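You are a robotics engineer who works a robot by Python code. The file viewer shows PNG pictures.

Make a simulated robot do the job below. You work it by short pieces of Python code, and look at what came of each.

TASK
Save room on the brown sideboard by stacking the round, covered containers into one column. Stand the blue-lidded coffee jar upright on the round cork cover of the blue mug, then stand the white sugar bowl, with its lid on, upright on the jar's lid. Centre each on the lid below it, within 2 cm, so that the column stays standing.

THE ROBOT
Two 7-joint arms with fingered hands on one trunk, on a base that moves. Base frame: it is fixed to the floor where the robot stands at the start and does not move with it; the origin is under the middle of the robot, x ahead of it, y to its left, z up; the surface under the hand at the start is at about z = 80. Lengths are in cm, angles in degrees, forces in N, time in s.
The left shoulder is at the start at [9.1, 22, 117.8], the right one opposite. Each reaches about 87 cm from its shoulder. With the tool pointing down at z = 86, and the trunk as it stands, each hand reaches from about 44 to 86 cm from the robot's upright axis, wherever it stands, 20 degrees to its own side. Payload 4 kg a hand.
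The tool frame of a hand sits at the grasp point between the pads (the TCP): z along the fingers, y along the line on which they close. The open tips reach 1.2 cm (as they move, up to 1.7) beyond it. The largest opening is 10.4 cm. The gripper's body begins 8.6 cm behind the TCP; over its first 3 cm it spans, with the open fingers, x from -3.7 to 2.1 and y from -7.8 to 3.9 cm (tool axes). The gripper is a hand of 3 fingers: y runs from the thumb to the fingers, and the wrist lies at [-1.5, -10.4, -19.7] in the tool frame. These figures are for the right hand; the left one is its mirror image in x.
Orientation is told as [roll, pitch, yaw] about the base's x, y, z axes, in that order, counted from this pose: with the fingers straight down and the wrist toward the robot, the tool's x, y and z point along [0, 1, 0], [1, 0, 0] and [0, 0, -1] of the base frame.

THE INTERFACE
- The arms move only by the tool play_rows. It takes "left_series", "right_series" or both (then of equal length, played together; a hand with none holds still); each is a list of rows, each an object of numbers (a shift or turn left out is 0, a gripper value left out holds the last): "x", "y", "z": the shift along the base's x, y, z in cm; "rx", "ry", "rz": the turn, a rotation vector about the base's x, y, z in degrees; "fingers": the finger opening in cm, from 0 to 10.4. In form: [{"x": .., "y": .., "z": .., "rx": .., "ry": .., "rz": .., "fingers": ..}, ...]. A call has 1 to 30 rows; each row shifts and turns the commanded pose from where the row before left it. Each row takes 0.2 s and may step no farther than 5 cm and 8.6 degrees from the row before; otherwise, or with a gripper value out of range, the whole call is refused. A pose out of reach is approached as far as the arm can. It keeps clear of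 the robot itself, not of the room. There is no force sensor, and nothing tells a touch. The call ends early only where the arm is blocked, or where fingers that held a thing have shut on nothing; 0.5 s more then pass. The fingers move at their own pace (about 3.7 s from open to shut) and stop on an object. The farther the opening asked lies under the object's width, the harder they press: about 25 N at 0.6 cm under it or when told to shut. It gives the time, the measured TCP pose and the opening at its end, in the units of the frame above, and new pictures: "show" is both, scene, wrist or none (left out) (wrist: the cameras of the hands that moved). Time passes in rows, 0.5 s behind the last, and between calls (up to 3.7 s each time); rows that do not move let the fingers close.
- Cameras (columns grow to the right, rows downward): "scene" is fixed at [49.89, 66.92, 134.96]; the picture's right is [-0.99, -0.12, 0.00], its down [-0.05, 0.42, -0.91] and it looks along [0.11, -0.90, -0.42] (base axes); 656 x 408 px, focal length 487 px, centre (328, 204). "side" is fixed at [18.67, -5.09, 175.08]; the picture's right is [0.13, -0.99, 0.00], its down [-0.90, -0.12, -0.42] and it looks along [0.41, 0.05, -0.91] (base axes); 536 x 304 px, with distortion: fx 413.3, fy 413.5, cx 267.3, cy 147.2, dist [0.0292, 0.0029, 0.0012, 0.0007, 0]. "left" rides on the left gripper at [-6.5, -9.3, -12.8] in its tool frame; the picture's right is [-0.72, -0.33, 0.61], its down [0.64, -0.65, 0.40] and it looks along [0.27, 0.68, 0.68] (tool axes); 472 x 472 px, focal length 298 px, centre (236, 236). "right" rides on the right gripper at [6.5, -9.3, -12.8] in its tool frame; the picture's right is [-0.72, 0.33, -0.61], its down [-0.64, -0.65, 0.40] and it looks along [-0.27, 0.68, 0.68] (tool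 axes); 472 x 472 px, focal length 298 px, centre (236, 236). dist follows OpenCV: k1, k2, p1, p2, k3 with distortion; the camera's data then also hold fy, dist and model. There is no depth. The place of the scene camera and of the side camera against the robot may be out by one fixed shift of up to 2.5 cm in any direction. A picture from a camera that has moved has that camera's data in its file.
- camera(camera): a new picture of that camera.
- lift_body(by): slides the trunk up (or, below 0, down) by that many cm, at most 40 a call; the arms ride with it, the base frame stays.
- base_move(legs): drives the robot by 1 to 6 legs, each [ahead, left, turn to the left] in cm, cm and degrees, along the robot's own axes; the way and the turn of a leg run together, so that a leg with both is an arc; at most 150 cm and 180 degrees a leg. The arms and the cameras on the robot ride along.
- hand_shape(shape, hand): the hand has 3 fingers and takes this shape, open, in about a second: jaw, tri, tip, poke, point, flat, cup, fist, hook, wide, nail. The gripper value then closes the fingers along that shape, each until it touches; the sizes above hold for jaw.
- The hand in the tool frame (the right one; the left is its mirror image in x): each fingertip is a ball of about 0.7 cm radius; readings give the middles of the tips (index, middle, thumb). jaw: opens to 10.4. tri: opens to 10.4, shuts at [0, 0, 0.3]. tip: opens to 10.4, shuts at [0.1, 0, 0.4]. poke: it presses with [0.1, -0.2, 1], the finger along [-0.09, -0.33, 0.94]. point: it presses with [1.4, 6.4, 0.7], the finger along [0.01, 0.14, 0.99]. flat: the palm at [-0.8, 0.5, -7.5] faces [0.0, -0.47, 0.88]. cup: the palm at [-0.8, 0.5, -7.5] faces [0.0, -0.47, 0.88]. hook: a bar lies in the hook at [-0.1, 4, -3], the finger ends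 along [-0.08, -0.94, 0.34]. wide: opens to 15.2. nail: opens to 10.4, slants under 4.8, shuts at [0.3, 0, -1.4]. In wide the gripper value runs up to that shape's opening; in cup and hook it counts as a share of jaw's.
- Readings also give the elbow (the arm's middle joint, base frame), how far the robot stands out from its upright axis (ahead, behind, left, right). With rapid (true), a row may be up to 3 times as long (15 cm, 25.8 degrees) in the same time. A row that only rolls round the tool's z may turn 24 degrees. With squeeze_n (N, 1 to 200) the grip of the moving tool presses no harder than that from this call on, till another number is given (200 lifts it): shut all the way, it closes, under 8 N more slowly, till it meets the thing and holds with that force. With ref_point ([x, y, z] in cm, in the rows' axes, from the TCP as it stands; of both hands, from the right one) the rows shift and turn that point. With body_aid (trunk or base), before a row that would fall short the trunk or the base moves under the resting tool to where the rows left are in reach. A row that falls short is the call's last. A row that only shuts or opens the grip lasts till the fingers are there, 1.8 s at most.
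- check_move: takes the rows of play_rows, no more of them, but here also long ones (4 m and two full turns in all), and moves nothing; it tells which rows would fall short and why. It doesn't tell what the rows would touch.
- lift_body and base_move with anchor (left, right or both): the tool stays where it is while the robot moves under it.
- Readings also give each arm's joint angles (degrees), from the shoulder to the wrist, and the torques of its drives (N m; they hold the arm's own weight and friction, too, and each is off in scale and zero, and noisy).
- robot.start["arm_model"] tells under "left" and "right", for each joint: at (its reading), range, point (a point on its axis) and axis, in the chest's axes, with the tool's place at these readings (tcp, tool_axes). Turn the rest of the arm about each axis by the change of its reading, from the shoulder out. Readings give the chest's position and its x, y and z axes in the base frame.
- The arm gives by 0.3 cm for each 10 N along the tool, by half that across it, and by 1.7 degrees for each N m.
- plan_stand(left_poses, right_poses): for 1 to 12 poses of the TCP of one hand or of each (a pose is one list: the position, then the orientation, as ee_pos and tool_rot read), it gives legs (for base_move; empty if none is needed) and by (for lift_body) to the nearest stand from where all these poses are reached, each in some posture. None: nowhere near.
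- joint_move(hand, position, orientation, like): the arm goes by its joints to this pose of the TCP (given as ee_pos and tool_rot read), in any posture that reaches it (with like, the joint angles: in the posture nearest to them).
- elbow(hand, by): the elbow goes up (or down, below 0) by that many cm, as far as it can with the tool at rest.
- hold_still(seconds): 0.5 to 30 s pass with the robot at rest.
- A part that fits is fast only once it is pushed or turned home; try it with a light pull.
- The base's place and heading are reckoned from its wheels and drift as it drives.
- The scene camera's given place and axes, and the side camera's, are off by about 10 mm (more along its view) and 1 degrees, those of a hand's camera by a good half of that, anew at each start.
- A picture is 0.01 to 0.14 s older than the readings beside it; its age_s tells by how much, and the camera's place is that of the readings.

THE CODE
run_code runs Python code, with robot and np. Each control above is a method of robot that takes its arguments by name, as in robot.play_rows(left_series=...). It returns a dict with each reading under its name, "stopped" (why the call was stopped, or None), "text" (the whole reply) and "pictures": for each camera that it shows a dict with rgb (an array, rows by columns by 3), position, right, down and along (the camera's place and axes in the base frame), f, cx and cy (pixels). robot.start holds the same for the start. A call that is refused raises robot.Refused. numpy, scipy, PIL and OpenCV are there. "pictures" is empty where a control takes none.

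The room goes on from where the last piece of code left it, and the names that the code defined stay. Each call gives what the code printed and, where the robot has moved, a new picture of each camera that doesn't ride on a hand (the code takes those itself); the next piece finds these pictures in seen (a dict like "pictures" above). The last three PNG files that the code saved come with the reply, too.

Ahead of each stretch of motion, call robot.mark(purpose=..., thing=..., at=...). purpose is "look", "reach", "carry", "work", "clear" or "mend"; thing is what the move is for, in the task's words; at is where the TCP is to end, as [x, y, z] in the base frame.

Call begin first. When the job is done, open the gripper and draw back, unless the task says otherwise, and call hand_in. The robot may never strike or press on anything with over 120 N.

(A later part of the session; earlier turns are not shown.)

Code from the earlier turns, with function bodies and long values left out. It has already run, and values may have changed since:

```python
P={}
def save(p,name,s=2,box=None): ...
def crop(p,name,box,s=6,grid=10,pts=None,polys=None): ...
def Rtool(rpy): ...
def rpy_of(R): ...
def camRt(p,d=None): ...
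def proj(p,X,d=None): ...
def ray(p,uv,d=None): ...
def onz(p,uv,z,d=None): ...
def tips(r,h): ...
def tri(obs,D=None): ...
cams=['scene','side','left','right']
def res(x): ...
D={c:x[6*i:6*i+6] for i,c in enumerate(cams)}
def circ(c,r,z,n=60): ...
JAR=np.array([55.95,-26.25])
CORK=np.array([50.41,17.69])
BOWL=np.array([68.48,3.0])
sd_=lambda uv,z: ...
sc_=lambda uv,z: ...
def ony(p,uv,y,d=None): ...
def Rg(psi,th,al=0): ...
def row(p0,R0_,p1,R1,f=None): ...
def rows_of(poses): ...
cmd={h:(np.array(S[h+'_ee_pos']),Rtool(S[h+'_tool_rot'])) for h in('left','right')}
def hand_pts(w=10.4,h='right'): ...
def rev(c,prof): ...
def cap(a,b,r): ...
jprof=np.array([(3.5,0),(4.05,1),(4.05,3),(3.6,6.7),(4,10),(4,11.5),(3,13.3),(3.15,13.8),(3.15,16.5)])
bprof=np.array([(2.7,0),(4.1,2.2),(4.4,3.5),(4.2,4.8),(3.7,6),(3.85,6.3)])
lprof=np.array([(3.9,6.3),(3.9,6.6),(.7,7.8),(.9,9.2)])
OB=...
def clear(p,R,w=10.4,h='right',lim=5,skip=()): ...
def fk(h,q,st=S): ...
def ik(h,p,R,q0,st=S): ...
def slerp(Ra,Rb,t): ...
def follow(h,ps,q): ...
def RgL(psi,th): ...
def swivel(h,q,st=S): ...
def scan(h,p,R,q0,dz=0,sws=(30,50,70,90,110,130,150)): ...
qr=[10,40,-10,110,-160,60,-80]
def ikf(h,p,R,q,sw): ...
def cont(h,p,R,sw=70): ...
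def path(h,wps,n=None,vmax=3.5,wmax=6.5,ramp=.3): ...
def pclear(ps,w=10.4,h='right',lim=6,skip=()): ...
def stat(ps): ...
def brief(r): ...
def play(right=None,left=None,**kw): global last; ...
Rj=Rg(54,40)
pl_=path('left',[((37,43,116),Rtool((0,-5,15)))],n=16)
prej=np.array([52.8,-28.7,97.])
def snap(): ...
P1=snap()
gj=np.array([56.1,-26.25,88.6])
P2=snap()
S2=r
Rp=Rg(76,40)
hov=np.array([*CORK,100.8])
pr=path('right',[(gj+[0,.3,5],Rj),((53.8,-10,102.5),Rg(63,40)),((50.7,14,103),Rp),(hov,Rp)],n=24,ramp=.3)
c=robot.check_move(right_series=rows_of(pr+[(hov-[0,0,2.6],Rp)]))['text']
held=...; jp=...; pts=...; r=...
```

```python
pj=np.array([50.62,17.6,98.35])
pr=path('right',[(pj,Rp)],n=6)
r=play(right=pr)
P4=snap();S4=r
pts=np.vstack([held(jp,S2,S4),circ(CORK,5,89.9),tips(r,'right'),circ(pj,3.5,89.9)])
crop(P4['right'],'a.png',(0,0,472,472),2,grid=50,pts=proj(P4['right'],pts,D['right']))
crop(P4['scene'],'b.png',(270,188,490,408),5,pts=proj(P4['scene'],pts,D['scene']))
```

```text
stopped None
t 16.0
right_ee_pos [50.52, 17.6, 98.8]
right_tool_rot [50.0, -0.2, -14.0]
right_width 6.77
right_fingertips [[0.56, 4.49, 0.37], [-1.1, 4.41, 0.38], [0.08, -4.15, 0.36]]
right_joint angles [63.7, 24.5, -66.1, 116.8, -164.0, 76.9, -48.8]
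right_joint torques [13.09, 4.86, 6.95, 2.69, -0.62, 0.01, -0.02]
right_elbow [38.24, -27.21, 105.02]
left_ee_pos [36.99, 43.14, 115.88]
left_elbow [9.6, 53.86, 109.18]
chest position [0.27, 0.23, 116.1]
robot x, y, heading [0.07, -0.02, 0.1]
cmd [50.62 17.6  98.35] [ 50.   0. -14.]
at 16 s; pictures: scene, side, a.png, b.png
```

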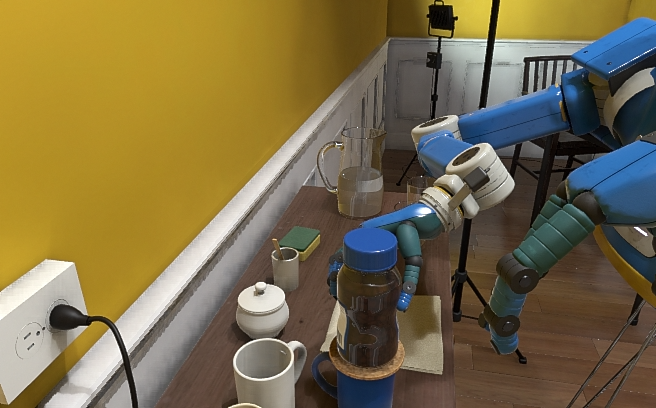

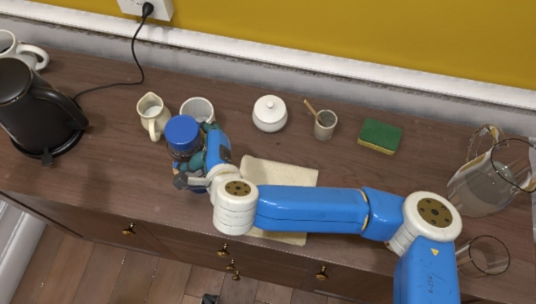

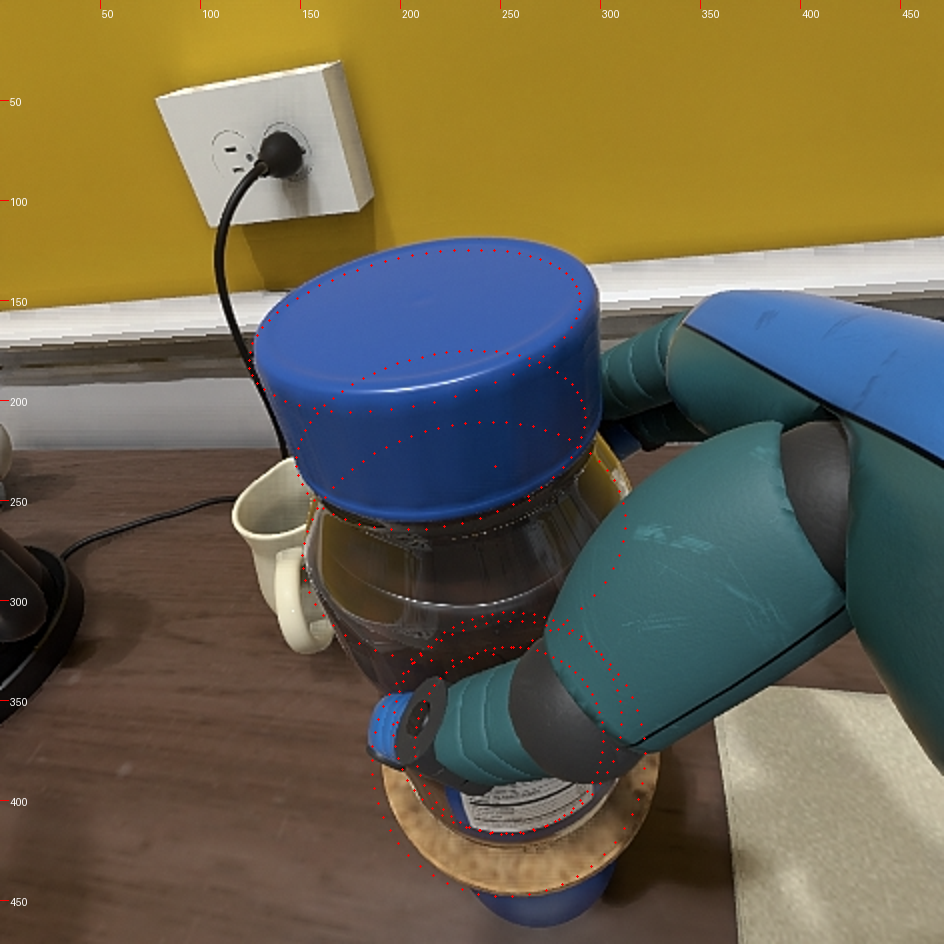

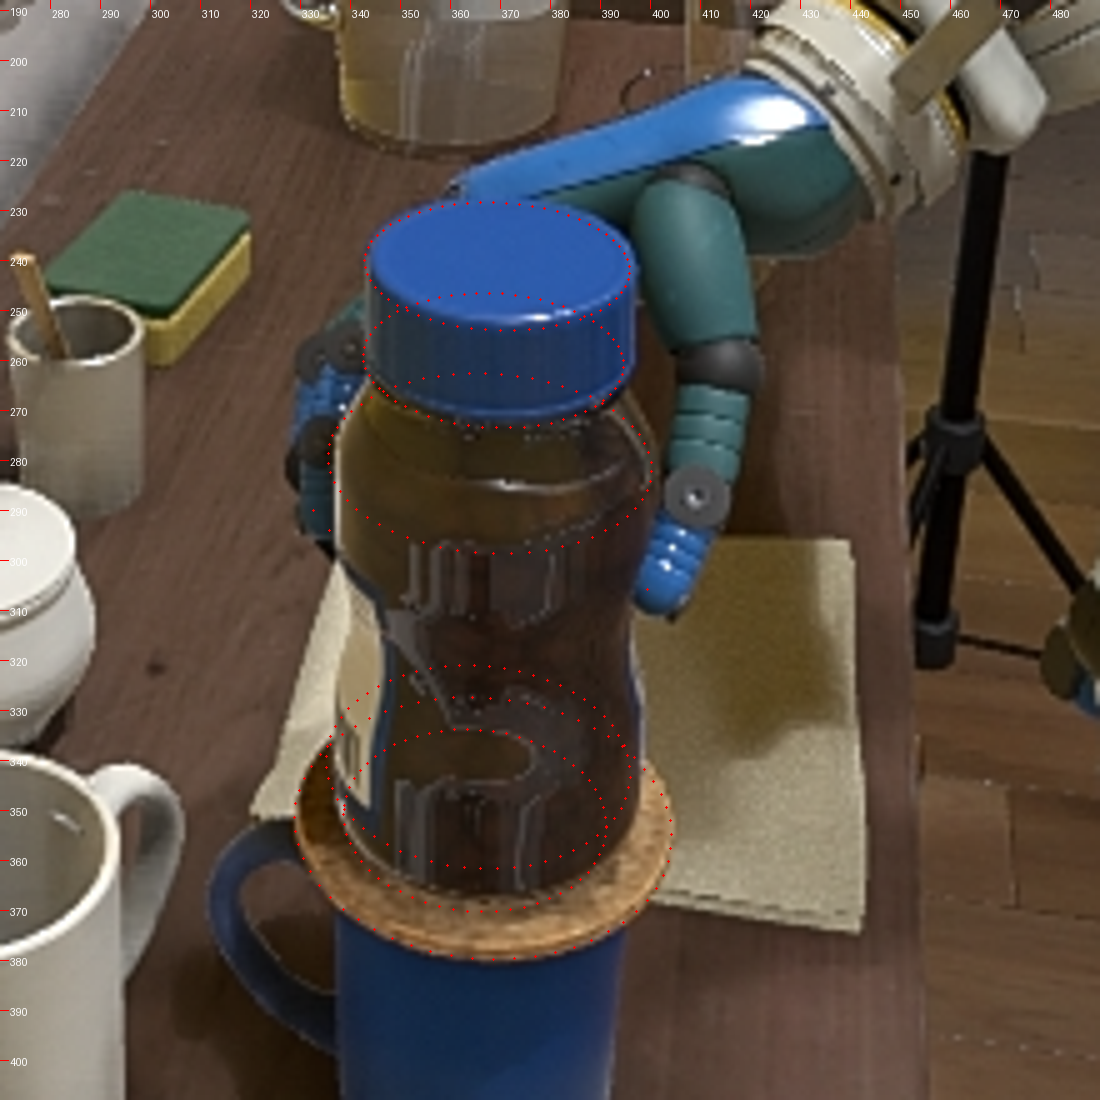

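```python
OB.pop('jar',None);OB['col']=rev(np.array([50.45,17.45]),jprof+[0,90.1])
for psi,th in[(33,33),(37,35)]:
    Rb=Rg(psi,th);gb=np.array([*BOWL,83.5]);preb=np.array([61.5,1.7,88.3])
    w1=pj-7*Rp[:,2]+[0,0,-2.]
    pr=path('right',[(w1,Rp),((52.5,4.5,98),Rg(58,38)),(preb,Rb)],n=20)
    fin=[(preb*(1-t)+gb*t,Rb) for t in np.linspace(0,1,8)]
    print(stat(pr),pclear(pr[5:]),[clear(*p,lim=30)['col'] for p in pr]);print(pclear(fin,lim=8))
    print(robot.check_move(right_series=rows_of(pr+fin[1:]))['text'])
    print(scan('right',preb,Rb,qr),'\n',scan('right',gb,Rb,qr))
pts=np.vstack([circ(BOWL,r_,80+z_) for r_,z_ in bprof])
crop(P4['scene'],'b.png',(225,275,300,345),12,pts=proj(P4['scene'],pts,D['scene']))
```

```text
(20, np.float64(2.19), np.float64(5.06)) {'col': (1.9, 'idx', 0), 'stick': (3.9, 'idx', 13), 'blid': (2.8, 'idx', 15), 'bowl': (3.0, 'idx', 15), 'cup': (4.0, 'mid', 15)} [(0.2, 'idx'), (0.2, 'idx'), (0.4, 'idx'), (0.7, 'idx'), (1.2, 'idx'), (1.9, 'idx'), (3.1, 'idx'), (3.8, 'thumb'), (4.4, 'thumb'), (5.1, 'thumb'), (5.5, 'thumb'), (5.7, 'thumb'), (5.9, 'thumb'), (6.0, 'thumb'), (6.2, 'thumb'), (6.7, 'thumb'), (7.3, 'thumb'), (6.9, 'cam'), (6.6, 'cam'), (6.4, 'cam'), (6.3, 'cam')]
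{'whandle': (5.6, 'thumb', 3), 'bowl': (0.3, 'idx', 7), 'blid': (0.4, 'idx', 7), 'mug': (5.0, 'wrist', 7), 'table': (1.7, 'mid', 7), 'cup': (2.6, 'mid', 5), 'stick': (3.0, 'mid', 4), 'col': (5.3, 'wrist', 7), 'wmug': (7.4, 'thumb', 7), 'wall': (5.1, 'idx', 7)}
every row is in reach
right fingertips at the last pose, as now bent (base frame): [[71.4, -0.4, 83.9], [70.6, -0.8, 82.4], [66.4, 6.7, 83.5]]
30:-45(j5) 50:-34(j5) 70:-22(j5) 90:-10(j5) 110:2(j5) 130:12(j5) 150:14(j3) 
 30:-46(j5) 50:-35(j5) 70:-24(j5) 90:-12(j5) 110:-1(j5) 130:10(j5) 150:12(j3)
(20, np.float64(2.17), np.float64(5.06)) {'col': (1.9, 'idx', 0), 'stick': (3.8, 'mid', 14), 'blid': (2.4, 'idx', 15), 'bowl': (2.7, 'idx', 15), 'cup': (4.0, 'mid', 15)} [(0.2, 'idx'), (0.2, 'idx'), (0.4, 'idx'), (0.7, 'idx'), (1.2, 'idx'), (1.9, 'idx'), (3.0, 'idx'), (3.8, 'thumb'), (4.4, 'thumb'), (5.0, 'thumb'), (5.5, 'thumb'), (5.7, 'thumb'), (5.9, 'thumb'), (6.0, 'thumb'), (6.3, 'thumb'), (6.8, 'thumb'), (7.4, 'thumb'), (7.4, 'cam'), (7.1, 'cam'), (6.9, 'cam'), (6.9, 'cam')]
{'whandle': (5.8, 'thumb', 3), 'bowl': (0.3, 'idx', 5), 'blid': (0.4, 'idx', 3), 'mug': (6.3, 'wrist', 7), 'table': (1.7, 'mid', 7), 'cup': (2.6, 'mid', 4), 'stick': (2.7, 'mid', 4), 'col': (6.4, 'wrist', 7), 'wall': (4.8, 'idx', 7), 'wmug': (7.5, 'thumb', 7)}
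every row is in reach
right fingertips at the last pose, as now bent (base frame): [[71.6, -0.1, 83.8], [70.8, -0.7, 82.4], [66.2, 6.5, 83.5]]
30:-41(j5) 50:-31(j5) 70:-20(j5) 90:-9(j5) 110:1(j5) 130:10(j5) 150:14(j3) 
 30:-42(j5) 50:-32(j5) 70:-22(j5) 90:-11(j5) 110:-1(j5) 130:9(j5) 150:12(j3)
at 16 s; pictures: scene, side, b.png
```

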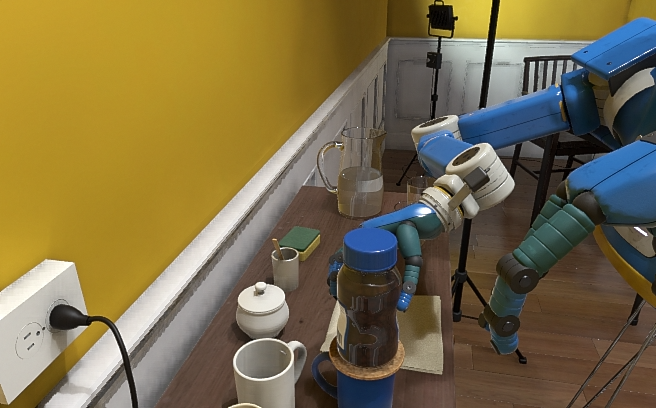

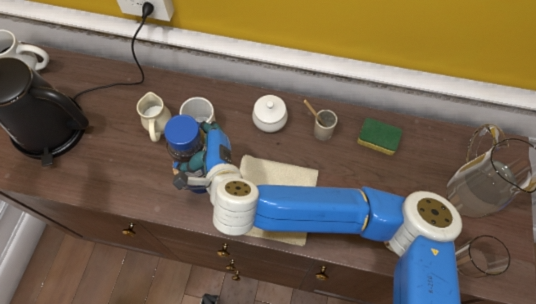

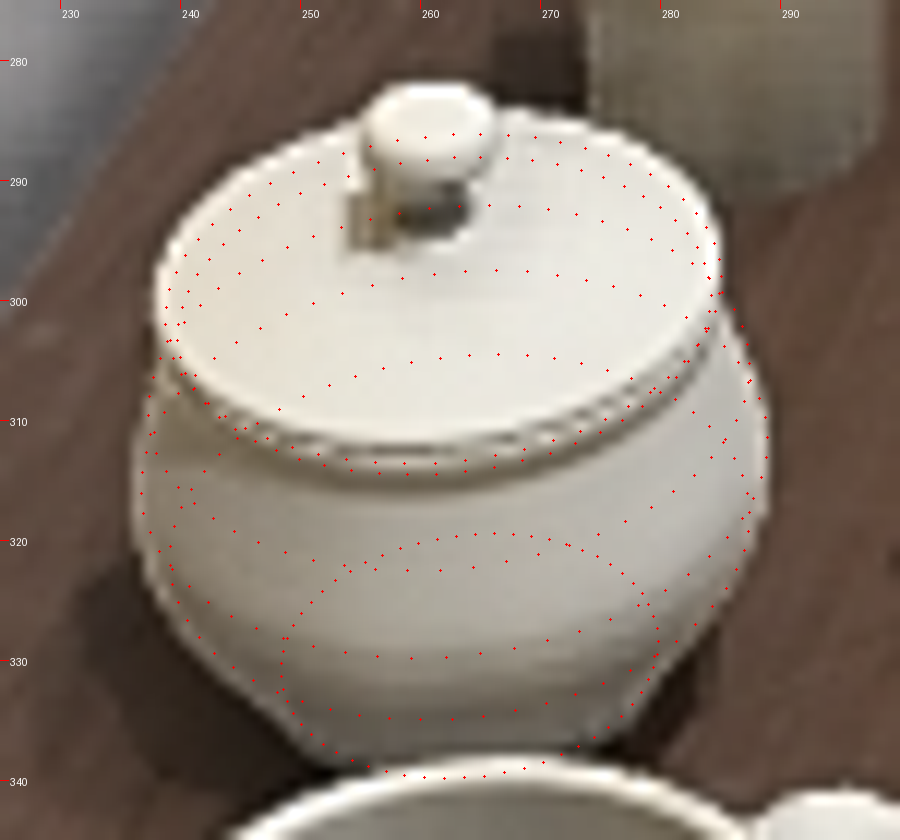

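```python
Rb=Rg(35,34);w1=pj-8*Rp[:,2]+[0,0,-3.5]
robot.mark(purpose='clear',thing='blue-lidded coffee jar',at=[float(v) for v in w1])
pr=path('right',[(w1,Rp)],n=6);pr.insert(1,(pj,Rp,10.4))
r=play(right=pr)
if not r['stopped']:
    pr=path('right',[((53,4.5,96.5),Rg(58,38)),(preb,Rb)],n=13);print(stat(pr),pclear(pr))
    c=robot.check_move(right_series=rows_of(pr+[(gb,Rb)]))['text'];print(c)
    if c.startswith('every'):
        robot.mark(purpose='reach',thing='white sugar bowl',at=[float(v) for v in gb])
        r=play(right=pr)
P5=snap();S5=r
bp=np.vstack([circ(BOWL,2.7,80),circ(BOWL,4.4,83.5),circ(BOWL,3.9,86.6),circ(BOWL,.8,89.2,12)])
J2=np.array([50.45,17.45]);jp2=np.vstack([circ(J2,3.15,106.7),circ(J2,4,91.6),circ(CORK,5,89.9)])
pts=np.vstack([bp,jp2,tips(r,'right')])
crop(P5['right'],'a.png',(0,0,472,472),2,grid=50,pts=proj(P5['right'],pts,D['right']))
crop(P5['scene'],'b.png',(220,188,440,408),5,pts=proj(P5['scene'],pts,D['scene']))
crop(P5['side'],'c.png',(140,80,350,240),5,pts=proj(P5['side'],pts,D['side']))
```

```text
stopped None
t 20.6
right_ee_pos [49.05, 11.59, 100.01]
right_tool_rot [49.9, 0.1, -13.9]
right_width 9.57
right_fingertips [[0.56, 5.86, 0.31], [-1.05, 5.79, 0.42], [-0.01, -6.08, 0.09]]
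right_joint angles [61.0, 34.8, -63.5, 127.8, -160.9, 77.8, -49.3]
right_joint torques [13.26, 5.26, 7.59, 2.81, -0.94, -0.38, -0.03]
right_elbow [36.97, -33.22, 105.99]
left_ee_pos [36.89, 43.2, 115.91]
left_elbow [9.59, 53.56, 109.29]
chest position [0.18, 0.17, 116.0]
robot x, y, heading [0.07, -0.02, 0.1]
cmd [49.14 11.65 99.99] [ 50.   0. -14.]
(13, np.float64(2.41), np.float64(4.56)) {'col': (3.3, 'idx', 0), 'blid': (2.6, 'idx', 13), 'stick': (3.9, 'idx', 12), 'cup': (4.0, 'mid', 13), 'bowl': (2.8, 'idx', 13)}
every row is in reach
right fingertips at the last pose, as now bent (base frame): [[72.2, -1.4, 83.9], [71.5, -2.0, 82.5], [65.0, 8.0, 83.5]]
stopped None
t 23.9
right_ee_pos [61.45, 1.57, 88.52]
right_tool_rot [56.0, -0.2, -55.1]
right_width 9.57
right_fingertips [[0.55, 5.79, 0.24], [-1.05, 5.79, 0.42], [-0.01, -6.08, 0.09]]
right_joint angles [86.5, 29.2, -106.9, 105.2, -161.0, 85.8, 12.8]
right_joint torques [16.18, 5.95, 7.11, 0.59, -0.81, 0.52, -0.05]
right_elbow [41.02, -26.21, 116.24]
left_ee_pos [36.88, 43.19, 115.92]
left_elbow [9.59, 53.56, 109.29]
chest position [0.2, 0.18, 115.95]
robot x, y, heading [0.07, -0.02, 0.1]
cmd [61.5  1.7 88.3] [ 56.   0. -55.]
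at 25 s; pictures: scene, side, a.png, b.png, c.png
```

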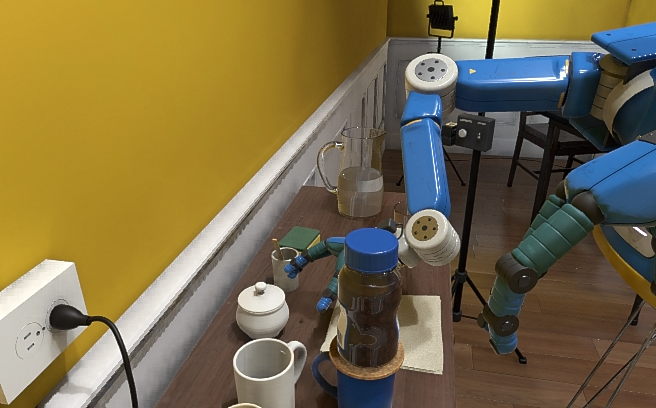

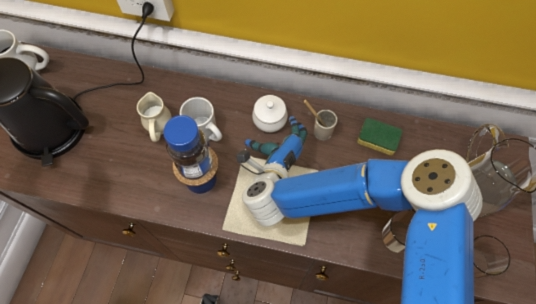

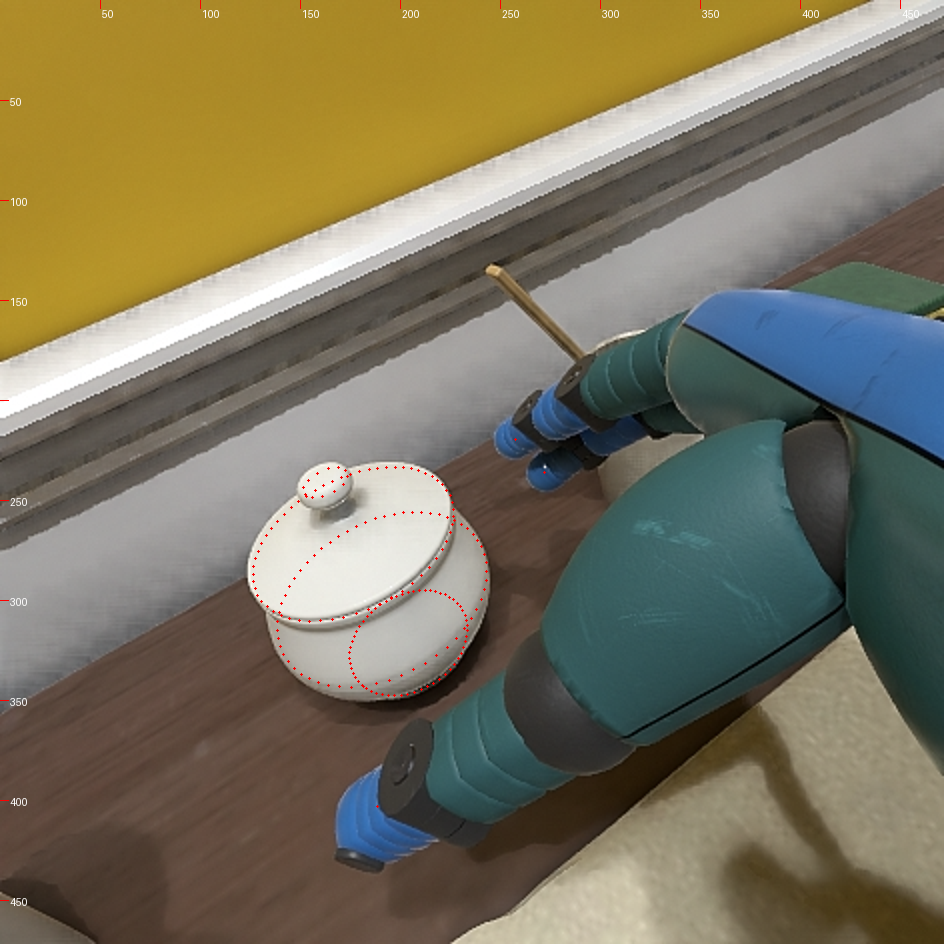

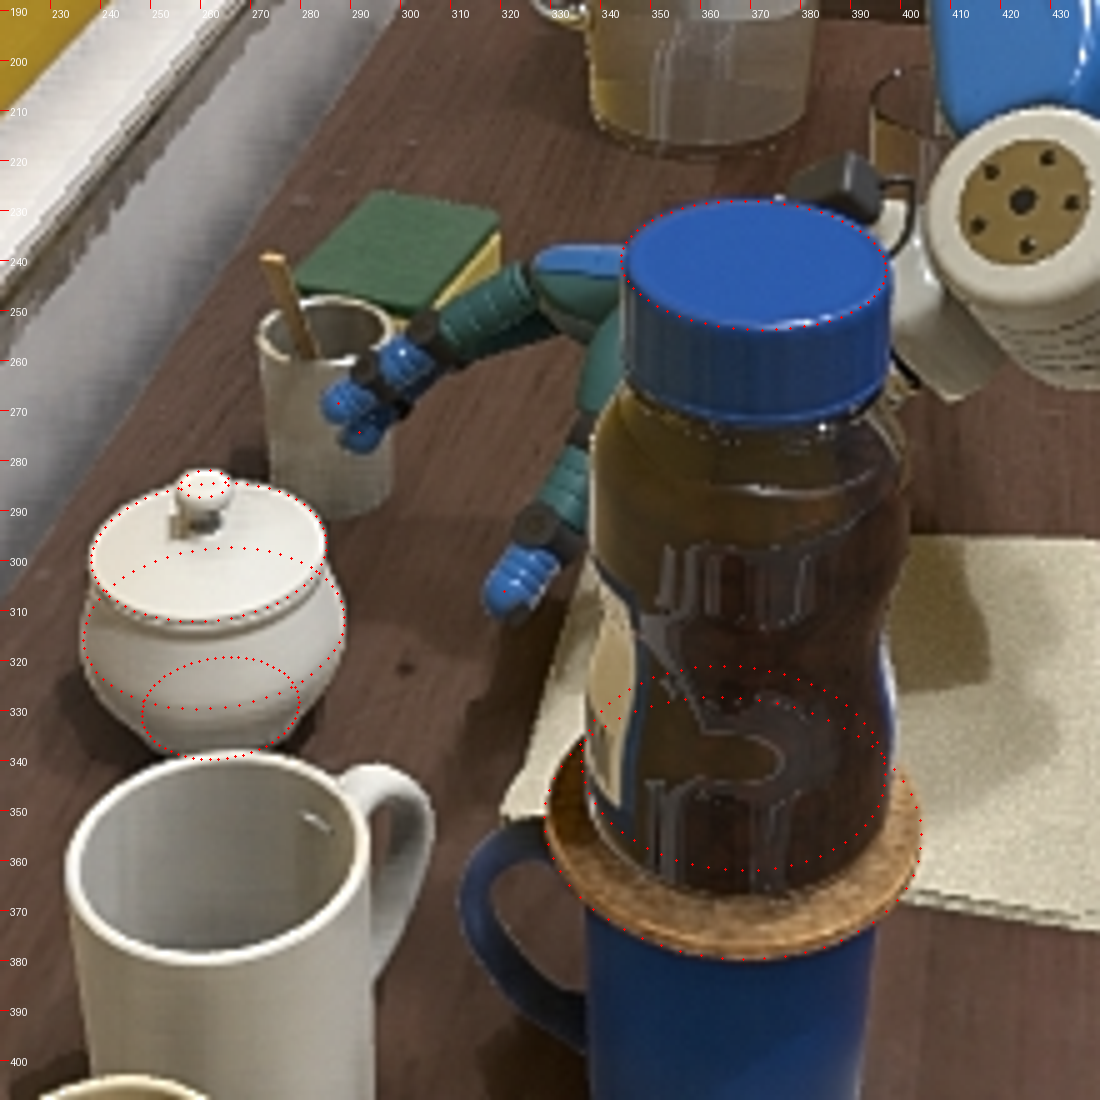

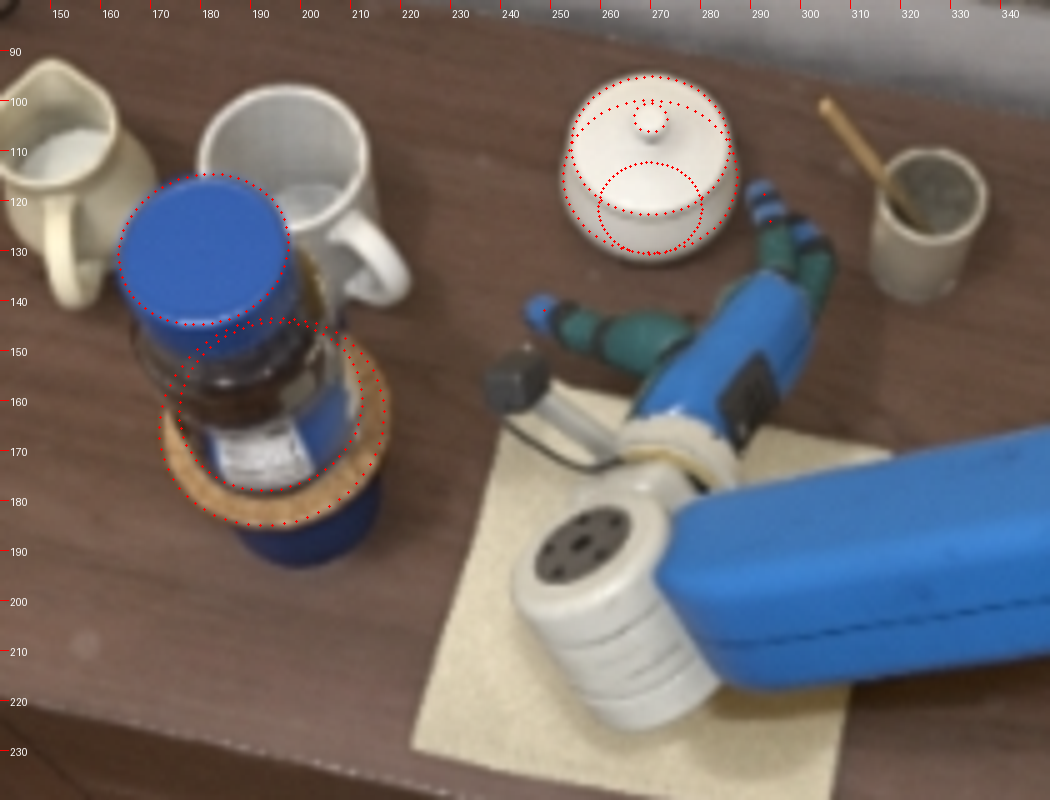

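```python
def tri2(obs):
    A=np.zeros((3,3));b=np.zeros(3)
    for PP,c,uv in obs:
        t,v=ray(PP[c],uv,D[c]);M=np.eye(3)-np.outer(v,v);A+=M;b+=M@t
    return np.linalg.solve(A,b)
p5=np.array(S5['right_ee_pos']);R5=Rtool(S5['right_tool_rot'])
for n,a,b,c in[('itip',(288.3,268.3),(255.5,220.5),(292.3,118.5)),('idip',(294,263.5),(265,210),(293.7,122)),('ipip',(304.7,255.7),(289,198),(294.5,125))]:
    print(n,((tri2([(P5,'scene',a),(P5,'right',b),(P5,'side',c)])-p5)@R5).round(1))
print('knob',tri2([(P5,'scene',(260.7,284.5)),(P5,'right',(162,240)),(P5,'side',(270.1,104)),(P,'left',(392,269.5))]))
print('stick',tri2([(P5,'scene',(274.8,239.7)),(P5,'right',(246.5,134.5)),(P5,'side',(305,100.7))]))
BOWL=np.array([68.45,3.05]);OB['bowl']=rev(BOWL,bprof*[1.02,1]+[0,80.1]);OB['blid']=rev(BOWL,lprof*[1.02,1]+[0,80.1])
gb=np.array([*BOWL,83.55])+.1*Rb[:,1]-.25*np.array([np.cos(np.radians(35)),np.sin(np.radians(35)),0])
pr=path('right',[(gb-3*Rb[:,2]-.3*Rb[:,1]+[0,0,-.3],Rb),(gb,Rb)],n=9)
print(gb)
for p in pr: print(p[0].round(1),clear(*p,lim=6))
```

```text
itip [0.7 5.6 0.2]
idip [ 0.9  5.3 -1.2]
ipip [ 1.1  4.6 -3.5]
knob [68.4432603   3.01662571 89.266654  ]
stick [67.77698221 -5.14142018 93.4302792 ]
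[68.30256963  2.82469069 83.55      ]
[61.5  1.7 88.3] {'cup': (4.0, 'mid'), 'stick': (3.9, 'idx'), 'bowl': (2.7, 'idx'), 'blid': (2.5, 'idx')}
[61.7  1.7 88.1] {'cup': (3.9, 'mid'), 'stick': (3.8, 'mid'), 'bowl': (2.6, 'idx'), 'blid': (2.3, 'idx')}
[62.3  1.7 87.6] {'bowl': (2.1, 'idx'), 'blid': (1.9, 'idx'), 'cup': (3.5, 'mid'), 'stick': (3.5, 'mid'), 'table': (5.8, 'mid')}
[63.3  1.7 86.9] {'bowl': (1.5, 'idx'), 'blid': (1.3, 'idx'), 'cup': (3.0, 'mid'), 'stick': (3.1, 'mid'), 'table': (5.0, 'mid')}
[64.4  1.6 86.1] {'bowl': (1.2, 'idx'), 'blid': (1.2, 'idx'), 'table': (4.2, 'mid'), 'cup': (2.4, 'mid'), 'stick': (2.7, 'mid')}
[65.5  1.6 85.3] {'bowl': (1.1, 'idx'), 'blid': (1.3, 'idx'), 'table': (3.5, 'mid'), 'cup': (1.9, 'mid'), 'stick': (2.3, 'mid')}
[66.6  1.7 84.6] {'bowl': (1.1, 'idx'), 'blid': (1.4, 'idx'), 'table': (2.8, 'mid'), 'cup': (1.7, 'mid'), 'stick': (2.2, 'mid')}
[67.5  2.3 84. ] {'bowl': (0.6, 'thumb'), 'blid': (1.0, 'idx'), 'table': (2.2, 'mid'), 'cup': (2.1, 'mid'), 'stick': (2.7, 'mid'), 'wall': (5.8, 'idx')}
[68.1  2.7 83.7] {'bowl': (0.4, 'thumb'), 'blid': (0.6, 'idx'), 'table': (1.8, 'mid'), 'cup': (2.6, 'mid'), 'stick': (3.0, 'palm'), 'wall': (5.3, 'idx')}
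[68.3  2.8 83.5] {'bowl': (0.3, 'thumb'), 'blid': (0.5, 'idx'), 'table': (1.7, 'mid'), 'cup': (2.8, 'mid'), 'stick': (3.0, 'palm'), 'wall': (5.1, 'idx'), 'mug': (5.8, 'wrist')}
at 25 s; pictures: none, as the robot has not moved
```

```python
gb=np.array([68.35,2.95,83.45])
pr=path('right',[(gb-3*Rb[:,2]-.3*Rb[:,1]+[0,0,-.3],Rb),(gb,Rb)],n=8)
r=play(right=pr)
P6=snap();S6=r
pts=np.vstack([bp,jp2,tips(r,'right')])
crop(P6['right'],'a.png',(0,0,472,472),2,grid=50,pts=proj(P6['right'],pts,D['right']))
crop(P6['scene'],'b.png',(210,230,370,370),7,pts=proj(P6['scene'],pts,D['scene']))
crop(P6['side'],'c.png',(140,80,350,240),5,pts=proj(P6['side'],pts,D['side']))
```

```text
stopped None
t 28.6
right_ee_pos [68.27, 2.94, 83.33]
right_tool_rot [55.7, -0.2, -55.0]
right_width 9.57
right_fingertips [[0.55, 5.79, 0.24], [-1.05, 5.79, 0.42], [-0.01, -6.08, 0.09]]
right_joint angles [87.1, 20.2, -114.0, 84.3, -158.4, 71.3, 15.3]
right_joint torques [16.77, 6.87, 6.02, 0.14, -0.96, 0.58, 0.02]
right_elbow [41.3, -21.65, 114.47]
left_ee_pos [36.89, 43.2, 115.92]
left_elbow [10.29, 53.7, 109.08]
chest position [0.24, 0.25, 115.53]
robot x, y, heading [0.07, -0.02, 0.1]
cmd [68.35  2.95 83.45] [ 56.   0. -55.]
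at 29 s; pictures: scene, side, a.png, b.png, c.png
```

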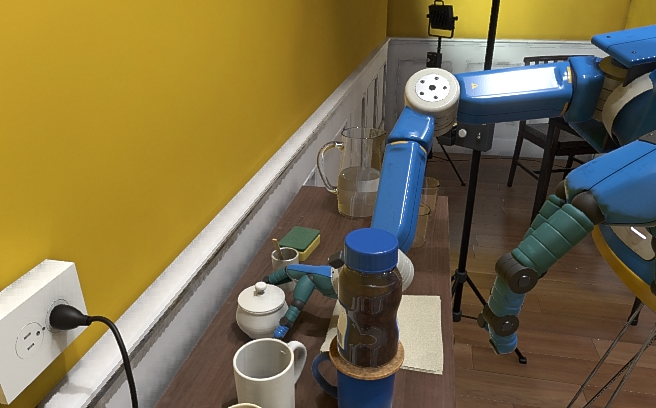

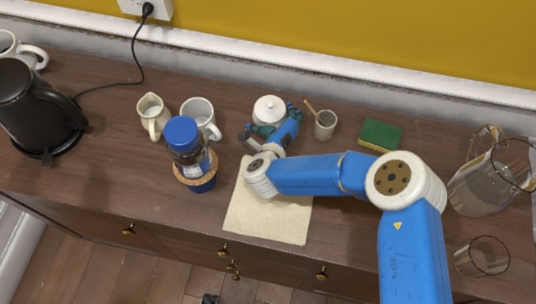

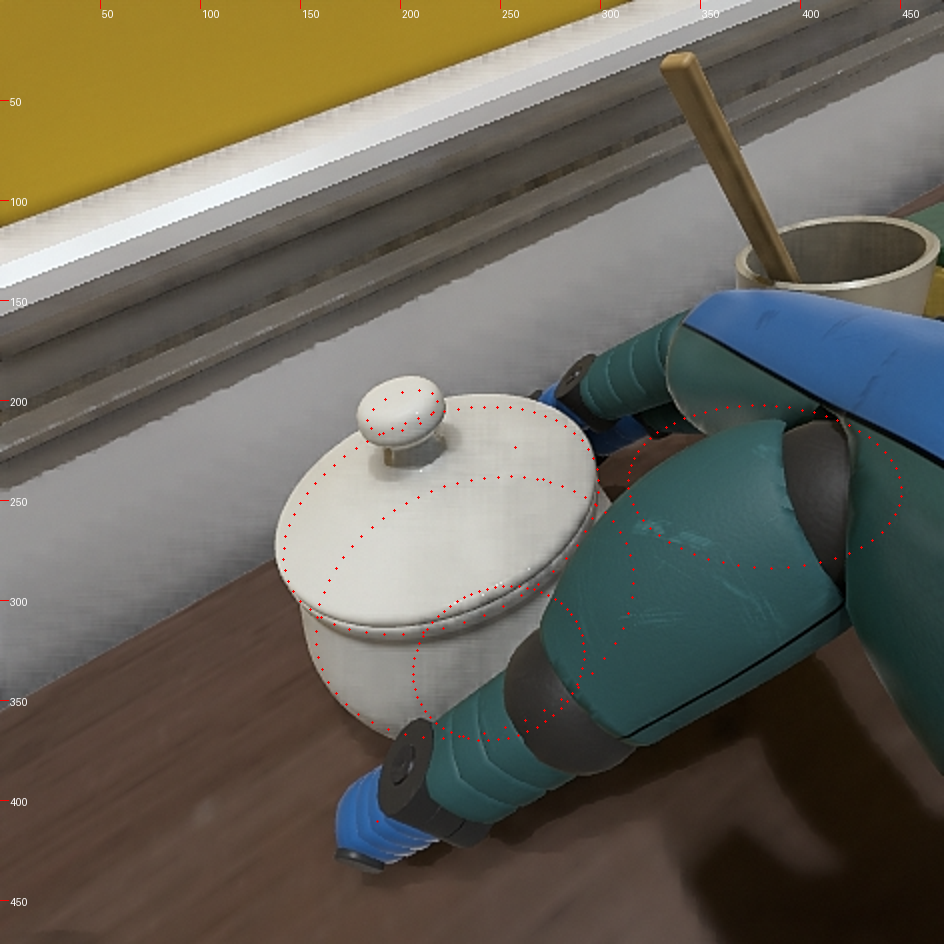

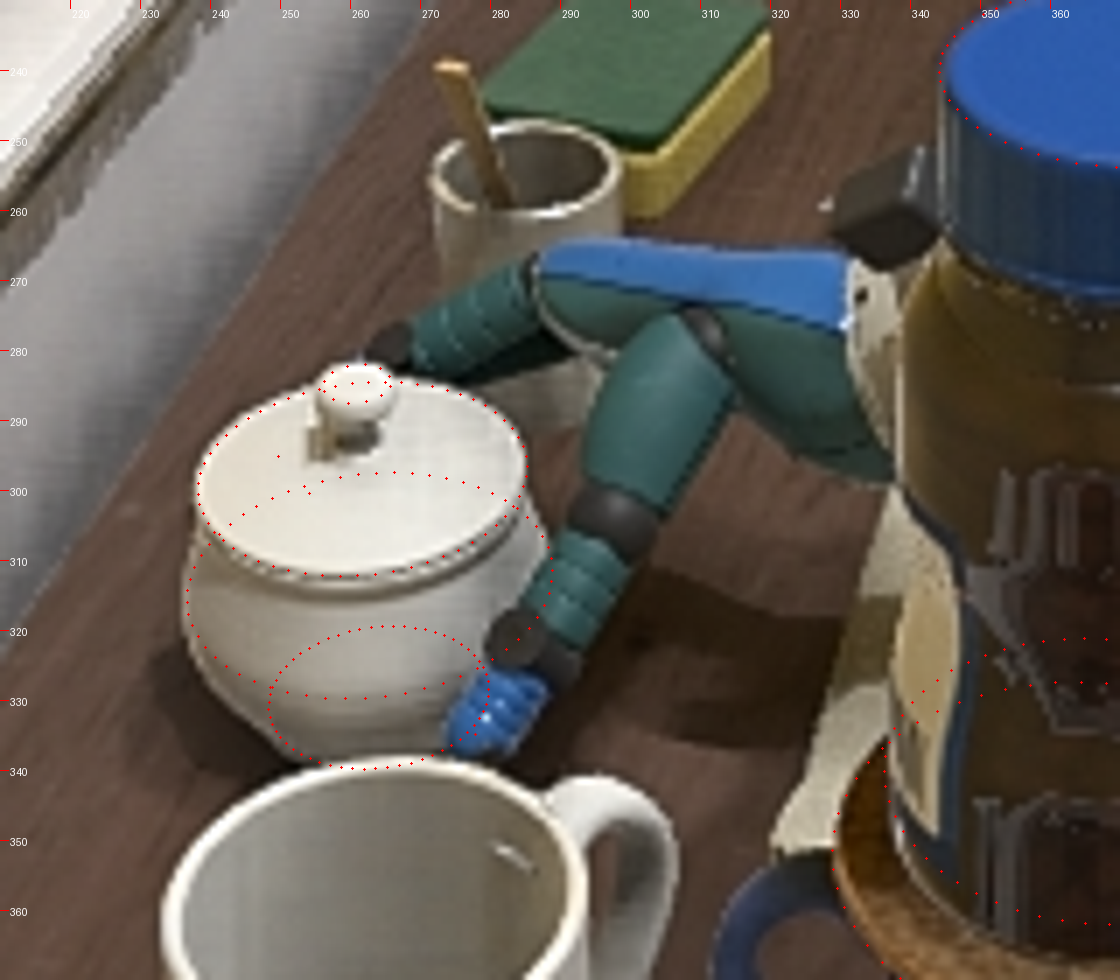

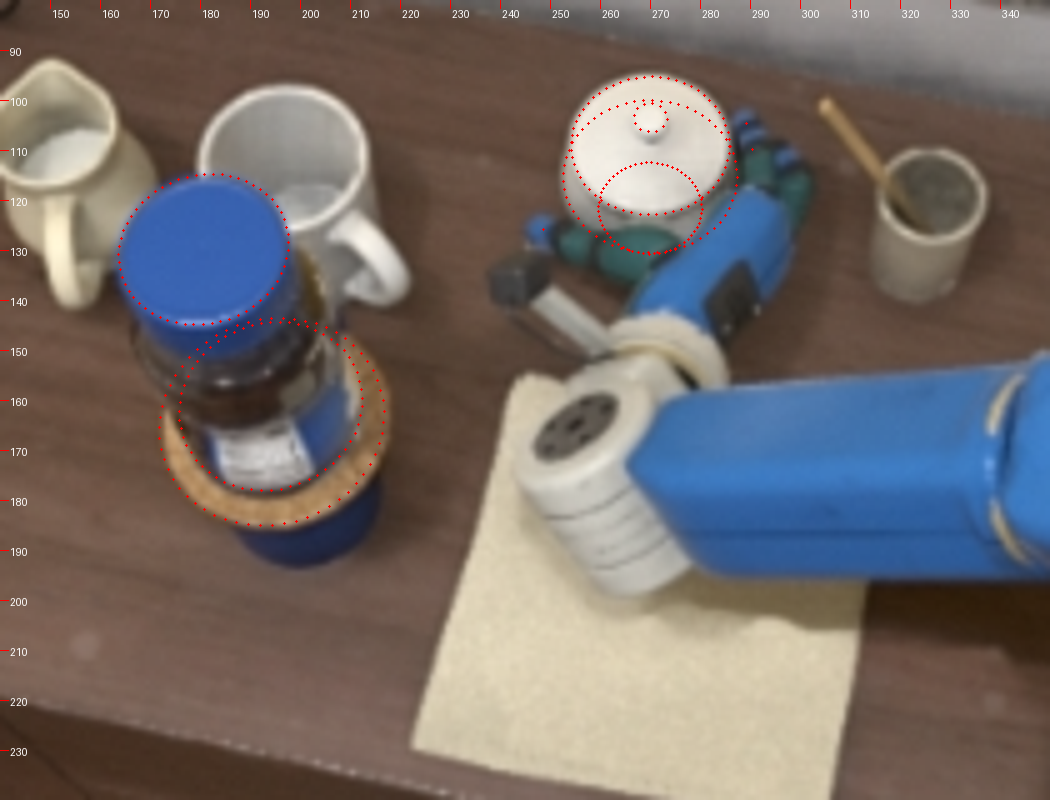

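```python
r=play(right=[cmd['right'],(gb,Rb,0.),(gb,Rb,0.)],squeeze_n=16)
P7=snap();S7=r
pts=np.vstack([bp,tips(r,'right')])
crop(P7['right'],'a.png',(0,0,472,472),2,grid=50,pts=proj(P7['right'],pts,D['right']))
crop(P7['scene'],'b.png',(210,230,370,370),7,pts=proj(P7['scene'],pts,D['scene']))
crop(P7['side'],'c.png',(220,80,340,180),8,pts=proj(P7['side'],pts,D['side']))
```

```text
stopped None
t 32.9
right_ee_pos [68.26, 2.93, 83.36]
right_tool_rot [56.0, -0.2, -55.1]
right_width 8.63
right_fingertips [[0.59, 4.97, 0.4], [-1.17, 4.76, 0.4], [0.08, -4.67, 0.4]]
right_joint angles [87.1, 20.2, -114.0, 84.4, -158.4, 71.3, 15.3]
right_joint torques [16.87, 7.08, 5.94, 0.37, -0.77, 0.35, -0.06]
right_elbow [41.3, -21.65, 114.47]
left_ee_pos [36.89, 43.19, 115.92]
left_elbow [10.29, 53.7, 109.08]
chest position [0.24, 0.23, 115.53]
robot x, y, heading [0.07, -0.02, 0.1]
cmd [68.35  2.95 83.45] [ 56.   0. -55.]
at 33 s; pictures: scene, side, a.png, b.png, c.png
```

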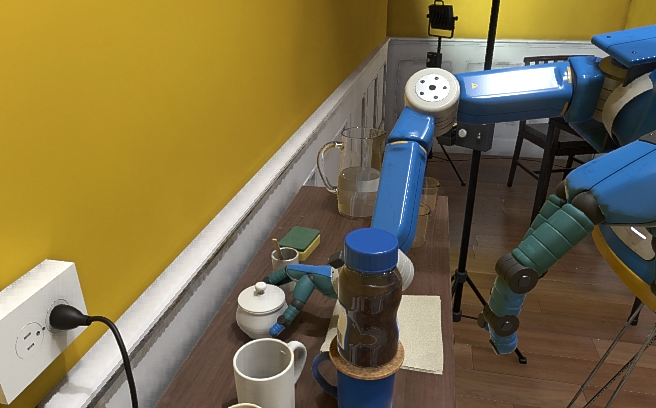

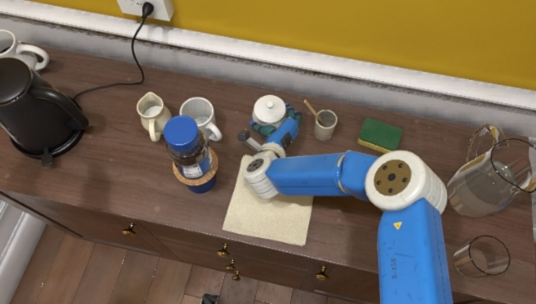

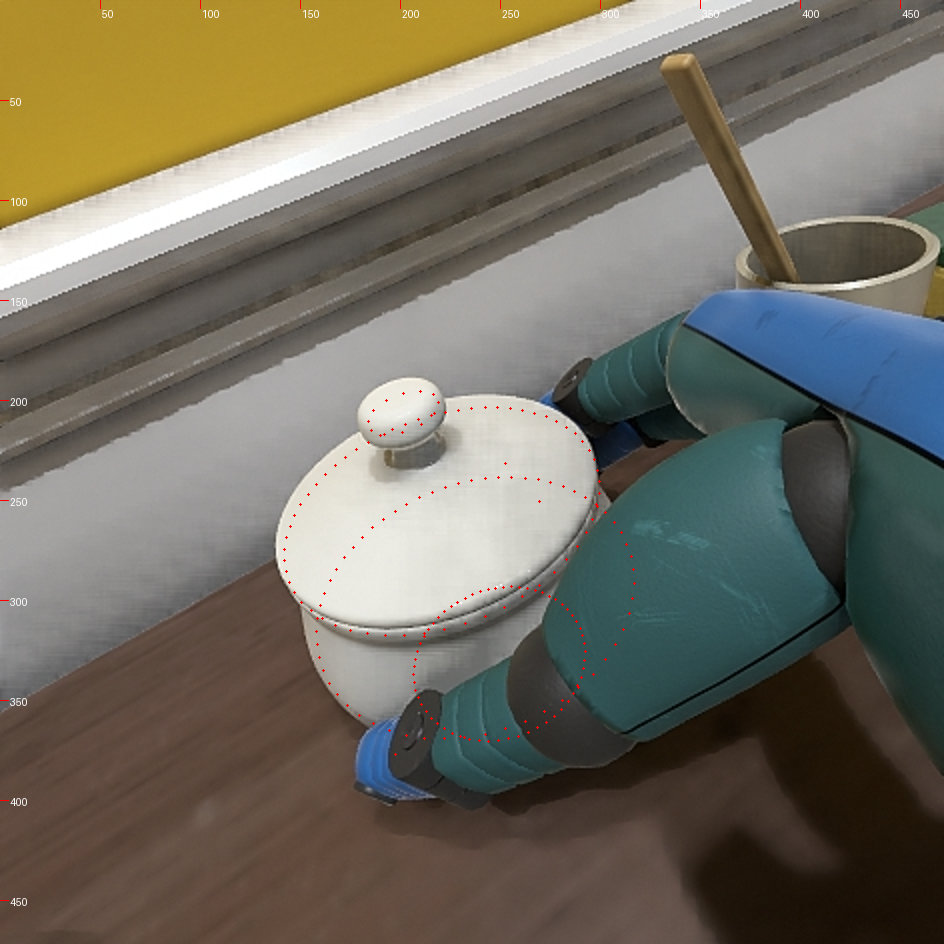

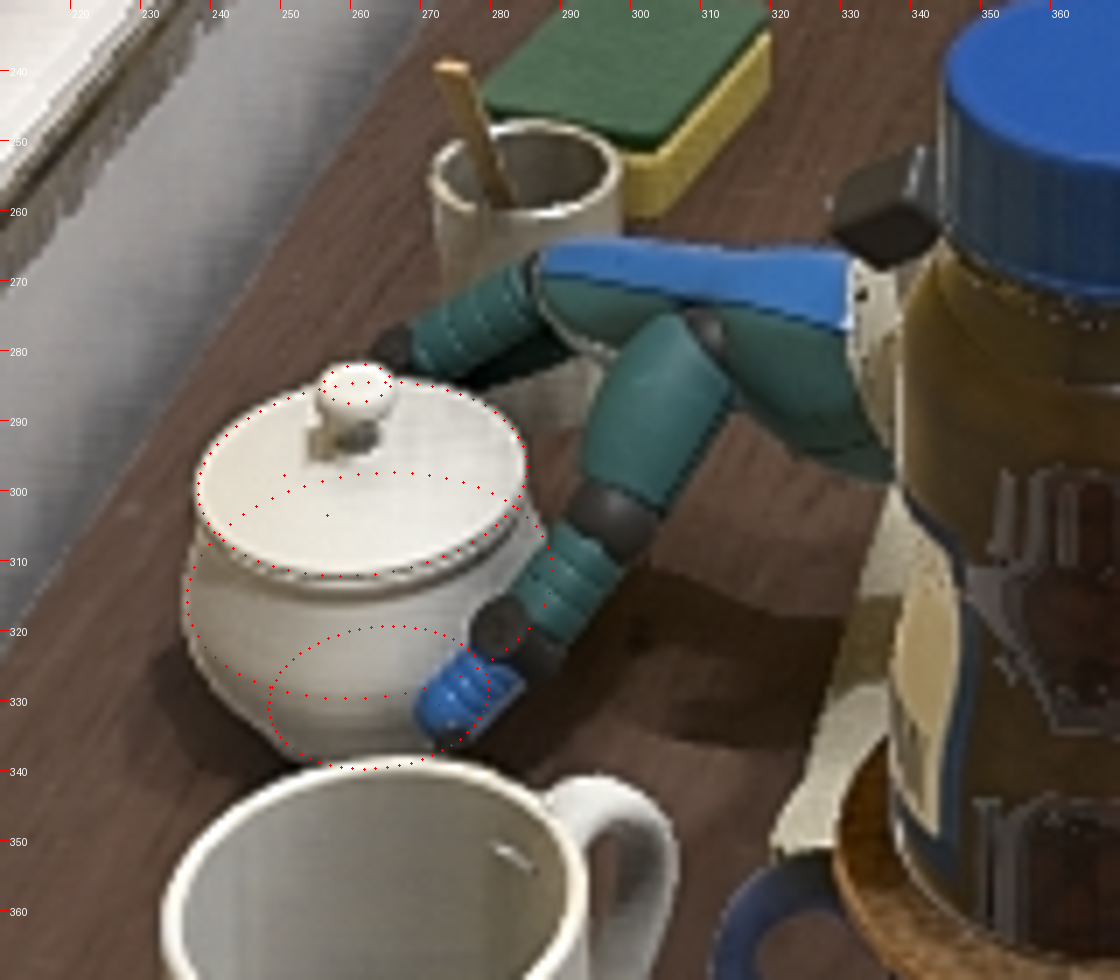

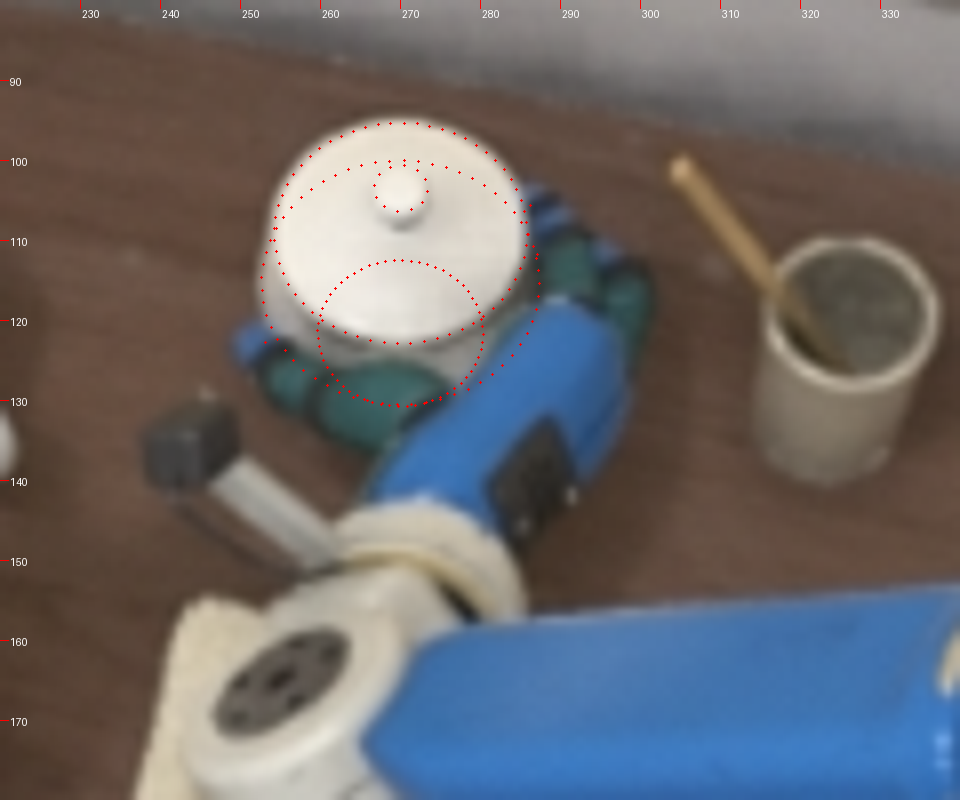

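```python
Rq=Rg(62,34)
off=(np.array([*BOWL,80.1])-np.array(S7['right_ee_pos']))@Rtool(S7['right_tool_rot'])
pq=np.array([*J2,106.75])-Rq@off;print(off,pq)
l1=gb+[0,.5,3]
keep=cmd['right'];p1=path('right',[(l1,Rb)],n=4);cmd['right']=(l1,Rb)
wp=[((67.8,4.6,97),Rg(37,34)),((63.5,7,109.5),Rg(46,34)),((55,13.7,113.5),Rg(58,34)),(pq+[0,0,2],Rq)]
p2=path('right',wp,n=22);cmd['right']=keep
print(stat(p2),pclear(p1+p2,9,lim=8,skip=['bowl','blid']))
bl=(bp-np.array(S7['right_ee_pos']))@Rtool(S7['right_tool_rot'])
print({k:round(min(OB[k](p+bl@R.T).min() for p,R in p2),1) for k in('col','stick','wmug')})
c=robot.check_move(right_series=rows_of(p1+p2[1:]+[(pq,Rq),(pq-8*Rq[:,2]-[0,0,3],Rq)]))['text'];print(c)
print(scan('right',pq,Rq,qr))
if c.startswith('every'):
    robot.mark(purpose='carry',thing='white sugar bowl',at=[float(v) for v in pq])
    r=play(right=p1)
    P8=snap();S8=r
    pts=np.vstack([held(bp,S7,S8),tips(r,'right')])
    crop(P8['right'],'a.png',(0,0,472,472),2,grid=50,pts=proj(P8['right'],pts,D['right']))
    crop(P8['scene'],'b.png',(210,220,370,360),7,pts=proj(P8['scene'],pts,D['scene']))
```

```text
[-2.57714462e+00 -1.09009545e-03  2.00908547e+00] [ 50.34557253  17.25127854 110.01001606]
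(22, np.float64(3.0), np.float64(3.1)) {'whandle': (6.8, 'thumb', 7), 'table': (1.6, 'mid', 0), 'cup': (3.1, 'mid', 0), 'stick': (0.6, 'mid', 10), 'wall': (5.5, 'idx', 0), 'mug': (5.7, 'wrist', 0), 'col': (4.1, 'mid', 27), 'wmug': (7.3, 'thumb', 9)}
{'col': np.float64(2.0), 'stick': np.float64(4.6), 'wmug': np.float64(8.4)}
every row is in reach
right fingertips at the last pose, as now bent (base frame): [[51.9, 9.6, 111.9], [51.2, 8.9, 110.4], [43.1, 13.9, 111.3]]
30:-24(j5) 50:-11(j5) 70:2(j5) 90:13(j5) 110:21(j5) 130:25(j4) 150:25(j4)
stopped None
t 34.1
right_ee_pos [68.27, 3.42, 86.51]
right_tool_rot [55.8, -0.2, -54.9]
right_width 8.62
right_fingertips [[0.58, 4.89, 0.39], [-1.25, 4.81, 0.36], [-0.1, -4.81, 0.45]]
right_joint angles [90.3, 22.2, -112.3, 88.0, -155.8, 72.7, 13.5]
right_joint torques [18.53, 8.06, 7.34, -0.8, -1.37, 0.84, 0.08]
right_elbow [40.81, -22.42, 116.53]
left_ee_pos [36.94, 43.21, 115.91]
left_elbow [10.29, 53.7, 109.08]
chest position [0.29, 0.17, 115.42]
robot x, y, heading [0.07, -0.02, 0.1]
cmd [68.35  3.45 86.45] [ 56.   0. -55.]
at 34 s; pictures: scene, side, a.png, b.png
```

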